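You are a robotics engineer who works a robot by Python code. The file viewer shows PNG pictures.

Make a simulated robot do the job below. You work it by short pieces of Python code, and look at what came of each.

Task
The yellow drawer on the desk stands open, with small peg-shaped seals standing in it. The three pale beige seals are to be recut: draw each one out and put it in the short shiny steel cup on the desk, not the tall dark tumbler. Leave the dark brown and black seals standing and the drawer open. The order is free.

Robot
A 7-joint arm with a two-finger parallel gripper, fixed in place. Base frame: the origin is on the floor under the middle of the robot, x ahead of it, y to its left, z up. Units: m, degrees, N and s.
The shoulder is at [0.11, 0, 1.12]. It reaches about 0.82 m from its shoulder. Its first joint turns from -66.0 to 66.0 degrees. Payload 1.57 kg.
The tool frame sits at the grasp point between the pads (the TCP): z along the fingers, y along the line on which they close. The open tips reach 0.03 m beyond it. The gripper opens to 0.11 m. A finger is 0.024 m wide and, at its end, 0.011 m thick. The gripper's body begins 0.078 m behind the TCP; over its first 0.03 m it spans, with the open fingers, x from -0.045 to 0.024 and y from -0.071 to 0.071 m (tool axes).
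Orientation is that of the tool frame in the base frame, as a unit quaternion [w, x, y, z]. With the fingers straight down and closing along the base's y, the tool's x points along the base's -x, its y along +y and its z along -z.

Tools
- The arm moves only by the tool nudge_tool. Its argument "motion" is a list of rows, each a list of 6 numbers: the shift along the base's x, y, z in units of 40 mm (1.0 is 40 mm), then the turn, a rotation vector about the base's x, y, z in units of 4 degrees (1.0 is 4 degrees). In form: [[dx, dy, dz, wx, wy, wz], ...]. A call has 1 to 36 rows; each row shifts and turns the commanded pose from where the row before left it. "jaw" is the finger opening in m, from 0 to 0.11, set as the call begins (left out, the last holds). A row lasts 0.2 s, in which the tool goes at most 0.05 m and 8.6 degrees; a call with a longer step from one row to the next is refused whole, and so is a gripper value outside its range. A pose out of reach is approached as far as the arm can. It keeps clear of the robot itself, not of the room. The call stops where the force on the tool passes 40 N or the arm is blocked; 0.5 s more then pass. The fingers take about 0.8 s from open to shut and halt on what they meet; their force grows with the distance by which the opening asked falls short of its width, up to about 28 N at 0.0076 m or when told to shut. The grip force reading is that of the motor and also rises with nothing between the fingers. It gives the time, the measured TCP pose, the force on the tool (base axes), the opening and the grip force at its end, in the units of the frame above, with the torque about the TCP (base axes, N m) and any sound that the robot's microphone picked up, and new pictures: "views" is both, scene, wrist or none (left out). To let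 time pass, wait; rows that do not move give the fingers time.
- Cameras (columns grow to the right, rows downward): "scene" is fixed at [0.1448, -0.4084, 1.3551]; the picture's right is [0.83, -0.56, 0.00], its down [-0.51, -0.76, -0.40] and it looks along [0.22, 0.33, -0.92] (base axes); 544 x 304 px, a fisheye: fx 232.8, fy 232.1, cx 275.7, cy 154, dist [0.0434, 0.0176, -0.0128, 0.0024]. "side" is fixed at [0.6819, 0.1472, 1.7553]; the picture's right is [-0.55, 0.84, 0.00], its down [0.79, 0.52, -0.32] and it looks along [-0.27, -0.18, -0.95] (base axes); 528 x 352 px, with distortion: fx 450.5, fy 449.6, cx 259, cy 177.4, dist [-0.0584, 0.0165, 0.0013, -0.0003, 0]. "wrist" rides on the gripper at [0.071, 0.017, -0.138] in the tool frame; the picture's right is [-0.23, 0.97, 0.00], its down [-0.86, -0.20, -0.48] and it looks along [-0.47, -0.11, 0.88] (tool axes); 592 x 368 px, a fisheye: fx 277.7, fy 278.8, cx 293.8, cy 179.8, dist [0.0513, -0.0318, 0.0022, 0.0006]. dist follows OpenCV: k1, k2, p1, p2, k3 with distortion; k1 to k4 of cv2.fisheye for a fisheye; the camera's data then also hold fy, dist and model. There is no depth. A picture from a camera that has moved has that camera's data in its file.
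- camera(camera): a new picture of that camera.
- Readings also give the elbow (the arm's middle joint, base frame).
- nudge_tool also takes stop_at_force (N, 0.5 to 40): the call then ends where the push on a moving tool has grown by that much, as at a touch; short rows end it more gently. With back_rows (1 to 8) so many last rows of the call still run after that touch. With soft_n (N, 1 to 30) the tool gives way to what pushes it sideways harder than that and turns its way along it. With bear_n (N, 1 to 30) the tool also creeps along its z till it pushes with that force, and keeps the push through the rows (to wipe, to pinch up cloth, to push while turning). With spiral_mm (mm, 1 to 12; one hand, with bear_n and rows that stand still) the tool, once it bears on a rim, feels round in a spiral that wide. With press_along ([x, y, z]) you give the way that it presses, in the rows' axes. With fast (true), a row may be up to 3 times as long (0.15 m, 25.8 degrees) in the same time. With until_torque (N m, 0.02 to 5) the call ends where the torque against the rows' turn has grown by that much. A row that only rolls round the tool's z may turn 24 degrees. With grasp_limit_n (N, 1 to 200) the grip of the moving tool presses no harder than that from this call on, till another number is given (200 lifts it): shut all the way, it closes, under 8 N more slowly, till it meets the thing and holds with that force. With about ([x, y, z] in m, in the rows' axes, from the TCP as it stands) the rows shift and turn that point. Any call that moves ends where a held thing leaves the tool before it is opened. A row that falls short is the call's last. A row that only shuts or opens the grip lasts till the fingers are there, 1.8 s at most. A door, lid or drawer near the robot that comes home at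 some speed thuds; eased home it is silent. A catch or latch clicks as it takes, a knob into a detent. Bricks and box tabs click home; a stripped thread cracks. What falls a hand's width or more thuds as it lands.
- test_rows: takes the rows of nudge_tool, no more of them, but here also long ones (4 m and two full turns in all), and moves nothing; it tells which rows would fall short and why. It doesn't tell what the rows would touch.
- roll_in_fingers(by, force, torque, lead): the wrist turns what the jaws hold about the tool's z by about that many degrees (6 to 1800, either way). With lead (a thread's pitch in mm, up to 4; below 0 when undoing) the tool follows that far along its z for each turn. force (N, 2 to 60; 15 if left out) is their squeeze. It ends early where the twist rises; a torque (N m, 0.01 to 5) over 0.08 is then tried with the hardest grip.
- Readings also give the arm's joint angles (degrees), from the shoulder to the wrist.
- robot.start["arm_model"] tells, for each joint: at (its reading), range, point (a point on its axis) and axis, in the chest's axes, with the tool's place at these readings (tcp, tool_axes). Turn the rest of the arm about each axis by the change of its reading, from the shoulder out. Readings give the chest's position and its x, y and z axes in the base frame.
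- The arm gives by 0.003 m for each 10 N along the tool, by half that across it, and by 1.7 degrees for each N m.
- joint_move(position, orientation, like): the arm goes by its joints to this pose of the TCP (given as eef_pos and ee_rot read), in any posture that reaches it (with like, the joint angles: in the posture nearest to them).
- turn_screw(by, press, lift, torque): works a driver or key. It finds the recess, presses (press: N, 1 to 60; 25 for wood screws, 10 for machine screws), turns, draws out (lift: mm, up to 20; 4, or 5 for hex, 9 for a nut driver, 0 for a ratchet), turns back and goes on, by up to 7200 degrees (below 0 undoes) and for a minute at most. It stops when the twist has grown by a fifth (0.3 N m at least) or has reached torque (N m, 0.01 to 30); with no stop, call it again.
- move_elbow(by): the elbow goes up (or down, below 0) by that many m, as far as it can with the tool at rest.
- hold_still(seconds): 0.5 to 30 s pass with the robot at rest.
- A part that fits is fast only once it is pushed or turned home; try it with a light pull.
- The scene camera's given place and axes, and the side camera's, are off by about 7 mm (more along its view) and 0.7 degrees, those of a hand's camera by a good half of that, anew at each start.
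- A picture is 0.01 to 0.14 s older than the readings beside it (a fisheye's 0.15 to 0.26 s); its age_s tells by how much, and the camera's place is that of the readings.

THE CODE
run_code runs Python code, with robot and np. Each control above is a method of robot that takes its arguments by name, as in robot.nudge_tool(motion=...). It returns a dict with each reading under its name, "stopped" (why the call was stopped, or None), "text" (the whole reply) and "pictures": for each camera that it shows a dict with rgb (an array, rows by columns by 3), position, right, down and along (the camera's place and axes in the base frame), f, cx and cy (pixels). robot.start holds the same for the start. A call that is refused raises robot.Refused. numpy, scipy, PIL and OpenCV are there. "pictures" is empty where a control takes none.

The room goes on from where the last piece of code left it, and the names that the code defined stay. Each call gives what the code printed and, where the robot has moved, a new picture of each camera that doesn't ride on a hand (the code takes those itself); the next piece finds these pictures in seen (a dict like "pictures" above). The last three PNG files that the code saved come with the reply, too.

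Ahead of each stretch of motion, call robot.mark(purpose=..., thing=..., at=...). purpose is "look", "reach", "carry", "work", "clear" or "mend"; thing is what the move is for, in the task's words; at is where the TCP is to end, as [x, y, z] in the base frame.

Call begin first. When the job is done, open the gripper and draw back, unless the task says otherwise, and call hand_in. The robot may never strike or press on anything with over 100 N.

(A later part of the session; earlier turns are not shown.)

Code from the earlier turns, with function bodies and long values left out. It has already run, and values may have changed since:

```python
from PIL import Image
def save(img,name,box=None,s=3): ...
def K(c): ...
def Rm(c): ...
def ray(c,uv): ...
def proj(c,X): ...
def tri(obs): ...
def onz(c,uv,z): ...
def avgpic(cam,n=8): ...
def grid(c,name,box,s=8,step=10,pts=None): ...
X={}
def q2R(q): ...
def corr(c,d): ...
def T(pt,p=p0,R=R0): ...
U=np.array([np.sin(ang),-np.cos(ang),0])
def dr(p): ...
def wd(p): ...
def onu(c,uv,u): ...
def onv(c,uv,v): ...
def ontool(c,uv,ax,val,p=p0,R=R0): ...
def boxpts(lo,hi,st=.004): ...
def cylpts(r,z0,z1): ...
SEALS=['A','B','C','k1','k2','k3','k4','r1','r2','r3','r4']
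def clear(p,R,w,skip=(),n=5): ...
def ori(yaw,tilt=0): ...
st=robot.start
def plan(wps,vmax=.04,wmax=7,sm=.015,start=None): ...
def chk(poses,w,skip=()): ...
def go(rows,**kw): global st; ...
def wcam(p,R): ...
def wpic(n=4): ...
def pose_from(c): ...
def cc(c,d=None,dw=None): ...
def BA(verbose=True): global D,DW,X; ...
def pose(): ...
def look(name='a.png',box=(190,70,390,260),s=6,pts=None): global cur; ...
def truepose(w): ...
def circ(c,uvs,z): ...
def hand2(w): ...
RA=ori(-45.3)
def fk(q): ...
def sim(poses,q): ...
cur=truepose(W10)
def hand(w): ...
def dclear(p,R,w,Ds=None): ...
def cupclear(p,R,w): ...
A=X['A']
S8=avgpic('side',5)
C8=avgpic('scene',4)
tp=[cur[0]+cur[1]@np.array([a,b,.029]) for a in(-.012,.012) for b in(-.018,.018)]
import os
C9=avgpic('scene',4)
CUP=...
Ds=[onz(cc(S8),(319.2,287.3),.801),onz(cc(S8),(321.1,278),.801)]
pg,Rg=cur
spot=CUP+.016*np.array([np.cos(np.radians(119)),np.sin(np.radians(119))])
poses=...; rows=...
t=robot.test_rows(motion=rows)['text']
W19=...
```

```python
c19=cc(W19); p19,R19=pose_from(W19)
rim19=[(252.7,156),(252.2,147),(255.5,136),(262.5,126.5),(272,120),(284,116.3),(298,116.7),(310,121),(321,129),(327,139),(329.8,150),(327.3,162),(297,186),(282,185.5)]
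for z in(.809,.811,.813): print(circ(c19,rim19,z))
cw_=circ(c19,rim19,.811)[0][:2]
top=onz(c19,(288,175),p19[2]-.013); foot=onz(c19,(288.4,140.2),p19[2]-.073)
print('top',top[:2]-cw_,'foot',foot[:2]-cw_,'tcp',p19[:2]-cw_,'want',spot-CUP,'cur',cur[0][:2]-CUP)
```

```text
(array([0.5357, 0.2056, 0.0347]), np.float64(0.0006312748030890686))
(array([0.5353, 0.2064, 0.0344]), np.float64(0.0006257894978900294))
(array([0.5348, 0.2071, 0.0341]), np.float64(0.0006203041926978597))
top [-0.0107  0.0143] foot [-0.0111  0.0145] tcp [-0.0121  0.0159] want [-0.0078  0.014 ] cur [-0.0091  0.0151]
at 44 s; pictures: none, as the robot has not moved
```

```python
tgt=np.r_[cur[0][:2]+[.0018,-.0002],.846]
rows,poses=plan([(tgt,None)],start=cur,vmax=.018)
robot.mark(purpose='carry',thing='pale beige seal K into the short steel cup',at=tgt.round(4).tolist())
go(rows); avgpic('wrist',2); W20=look(box=(210,90,370,250),s=6)
if st['stopped'] is None and np.linalg.norm(st['ft_force'])<2:
    robot.mark(purpose='clear',thing='pale beige seal K in the steel cup',at=tgt.round(4).tolist())
    go([[0]*6],jaw=.026); avgpic('wrist',2); W21=look('b.png',box=(210,90,370,250),s=6); print(st['text'])
```

```text
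{'t': 45.9, 'stopped': None, 'eef_pos': [0.5269, 0.2199, 0.8468], 'ee_rot': [0.002, 0.386, 0.923, 0.001], 'ft_force': [-0.7, 0.3, -0.7], 'gripper_width': 0.0166, 'gripper_force': 13.6, 'joint angles': [-36.4, 60.6, -5.1, 82.8, 7.2, 36.8, 73.6]}
cur [0.5265 0.22   0.8474] [0.5261 0.2202 0.8481]
{'t': 46.7, 'stopped': None, 'eef_pos': [0.5269, 0.22, 0.8468], 'ee_rot': [0.002, 0.386, 0.923, 0.001], 'ft_force': [-0.7, -0.6, 0.2], 'gripper_width': 0.0258, 'gripper_force': 0.0, 'joint angles': [-36.4, 60.6, -5.1, 82.8, 7.2, 36.8, 73.6]}
cur [0.5265 0.2201 0.8474] [0.5261 0.2202 0.8481]
t: 46.7
eef_pos: [0.5269, 0.22, 0.8468]
ee_rot: [0.002, 0.386, 0.923, 0.001]
ft_force: [-0.7, -0.6, 0.2]
mean force: [-0.16, -0.15, -0.28]
ft_torque: [0.02, 0.02, 0.02]
gripper_width: 0.0258
gripper_force: 0.0
joint angles: [-36.4, 60.6, -5.1, 82.8, 7.2, 36.8, 73.6]
elbow: [0.3586, 0.1774, 1.2606]
joints allow a turn about the tool's z of: [130.0, -300.0]
chest position: [0.1108, -0.0001, 1.1198]
chest axes: [[1.0, 0.0, 0.0], [0.0, 1.0, 0.0], [0.0, 0.0, 1.0]]
at 47 s; pictures: scene, side, a.png, b.png
```

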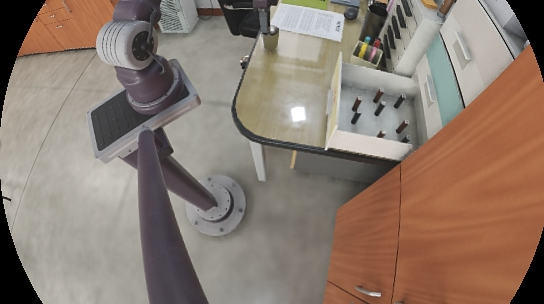

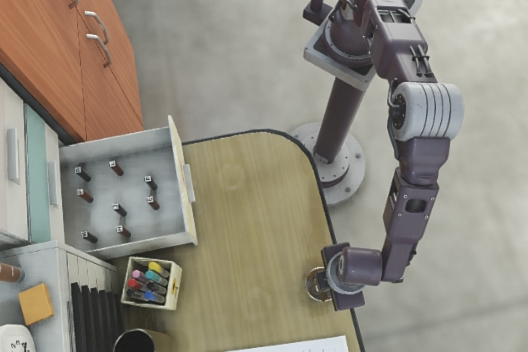

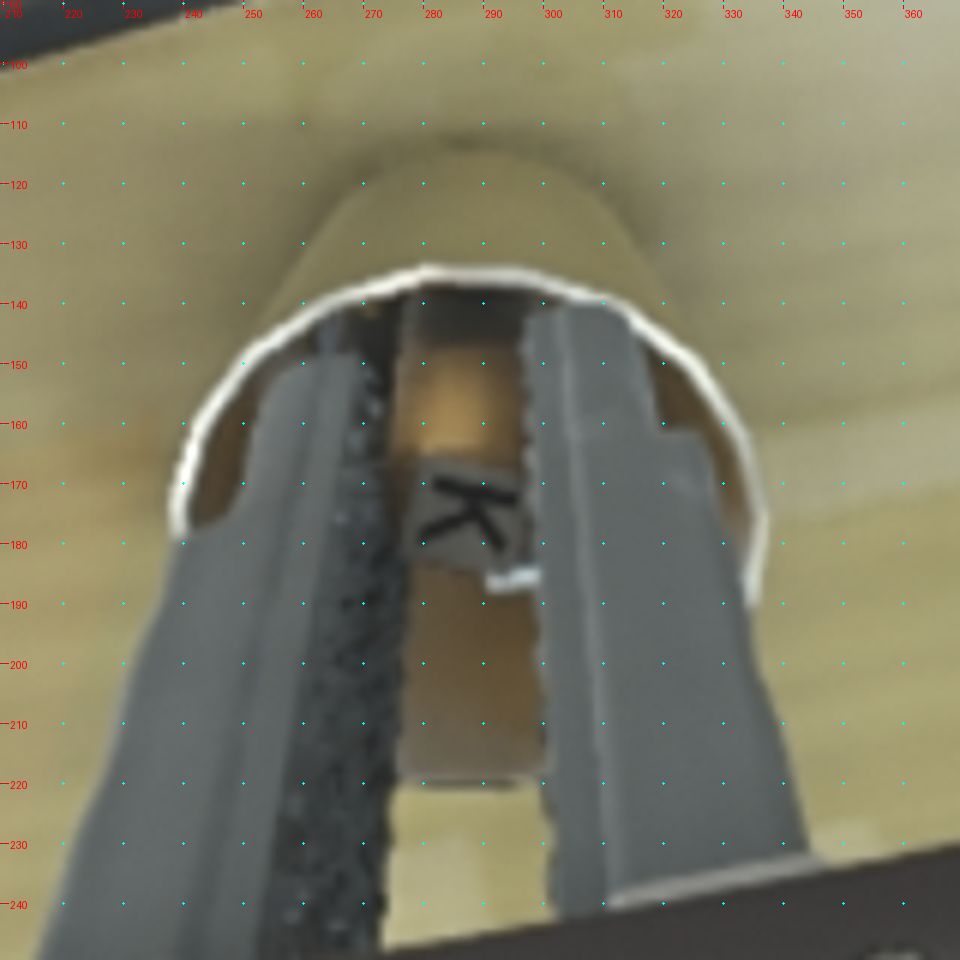

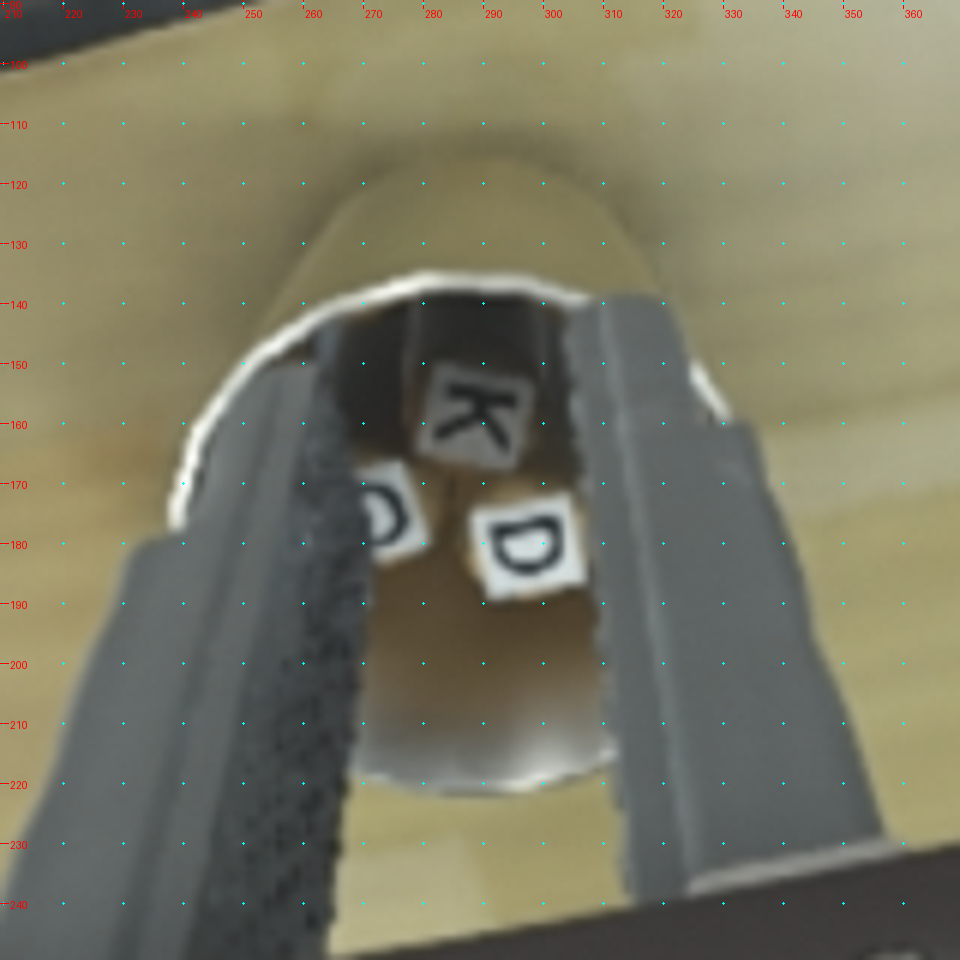

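```python
HELD=None
robot.mark(purpose='clear',thing='short steel cup with the three seals',at=[.46,.19,.99])
rows,poses=plan([(cur[0]+[0,0,.06],None),((.46,.19,.99),None)],start=cur,vmax=.04,sm=.02)
go(rows,jaw=.11)
S9=avgpic('side',5);S9['id']='side'
grid(S9,'a.png',(50,105,210,265),6,pts=proj(cc(S9),[X[s] for s in SEALS if s!='A']))
grid(S9,'b.png',(290,255,350,315),13,step=10)
```

```text
{'t': 48.8, 'stopped': None, 'eef_pos': [0.4606, 0.1914, 0.9882], 'ee_rot': [0.004, 0.386, 0.923, -0.001], 'ft_force': [1.0, 0.1, 0.6], 'gripper_width': 0.11, 'gripper_force': 0.1, 'joint angles': [-41.7, 34.7, -9.5, 101.6, 7.2, 44.1, 74.2]}
at 49 s; pictures: scene, side, a.png, b.png
```

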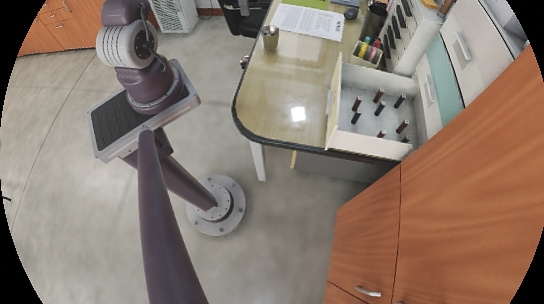

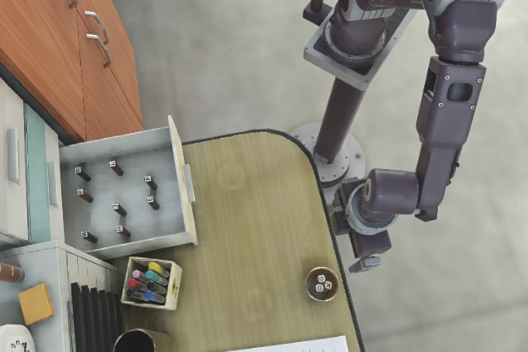

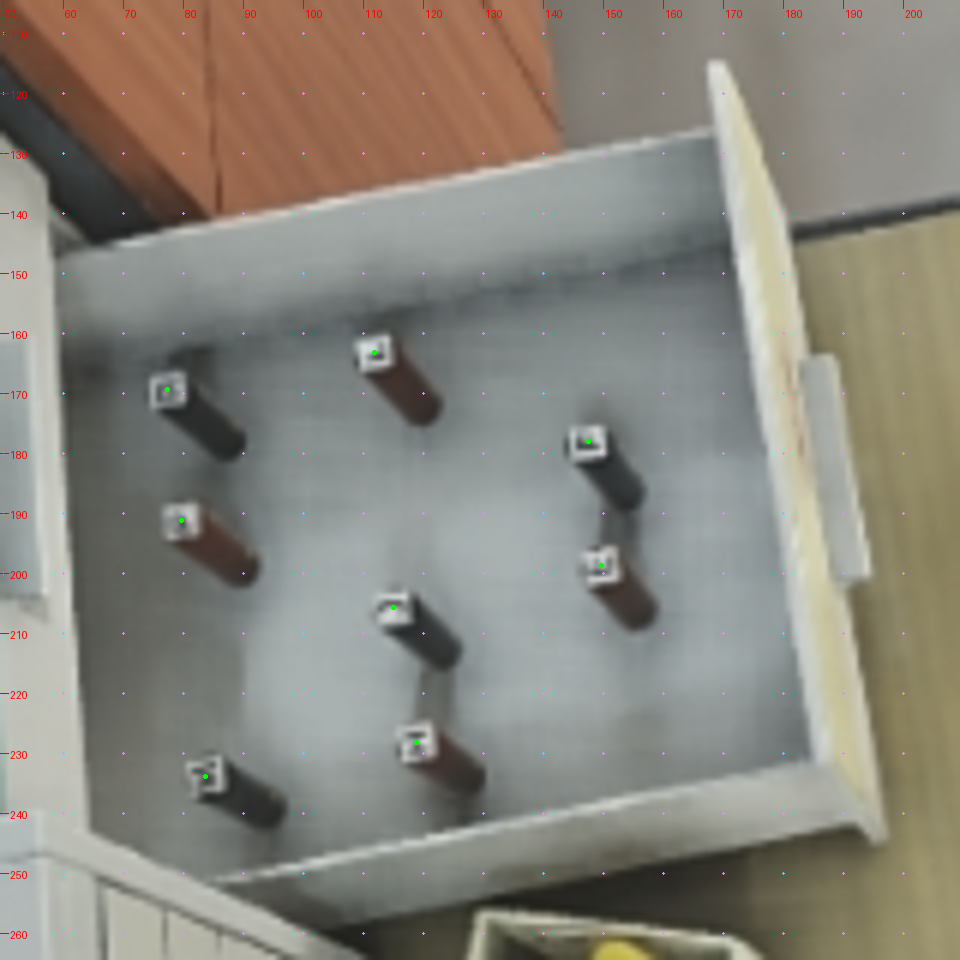

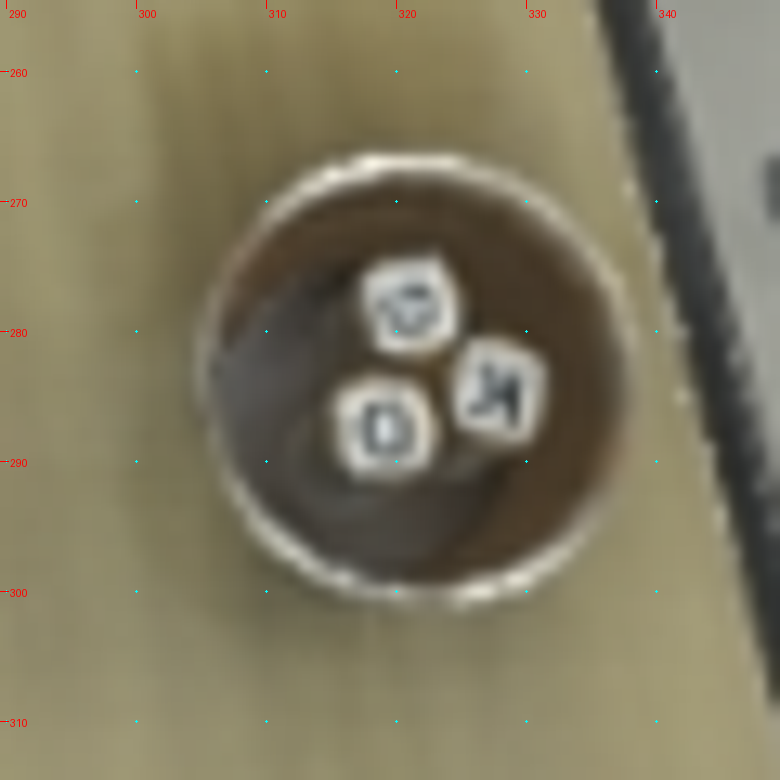

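Request:
hand_in()

```text
Handed in.
```

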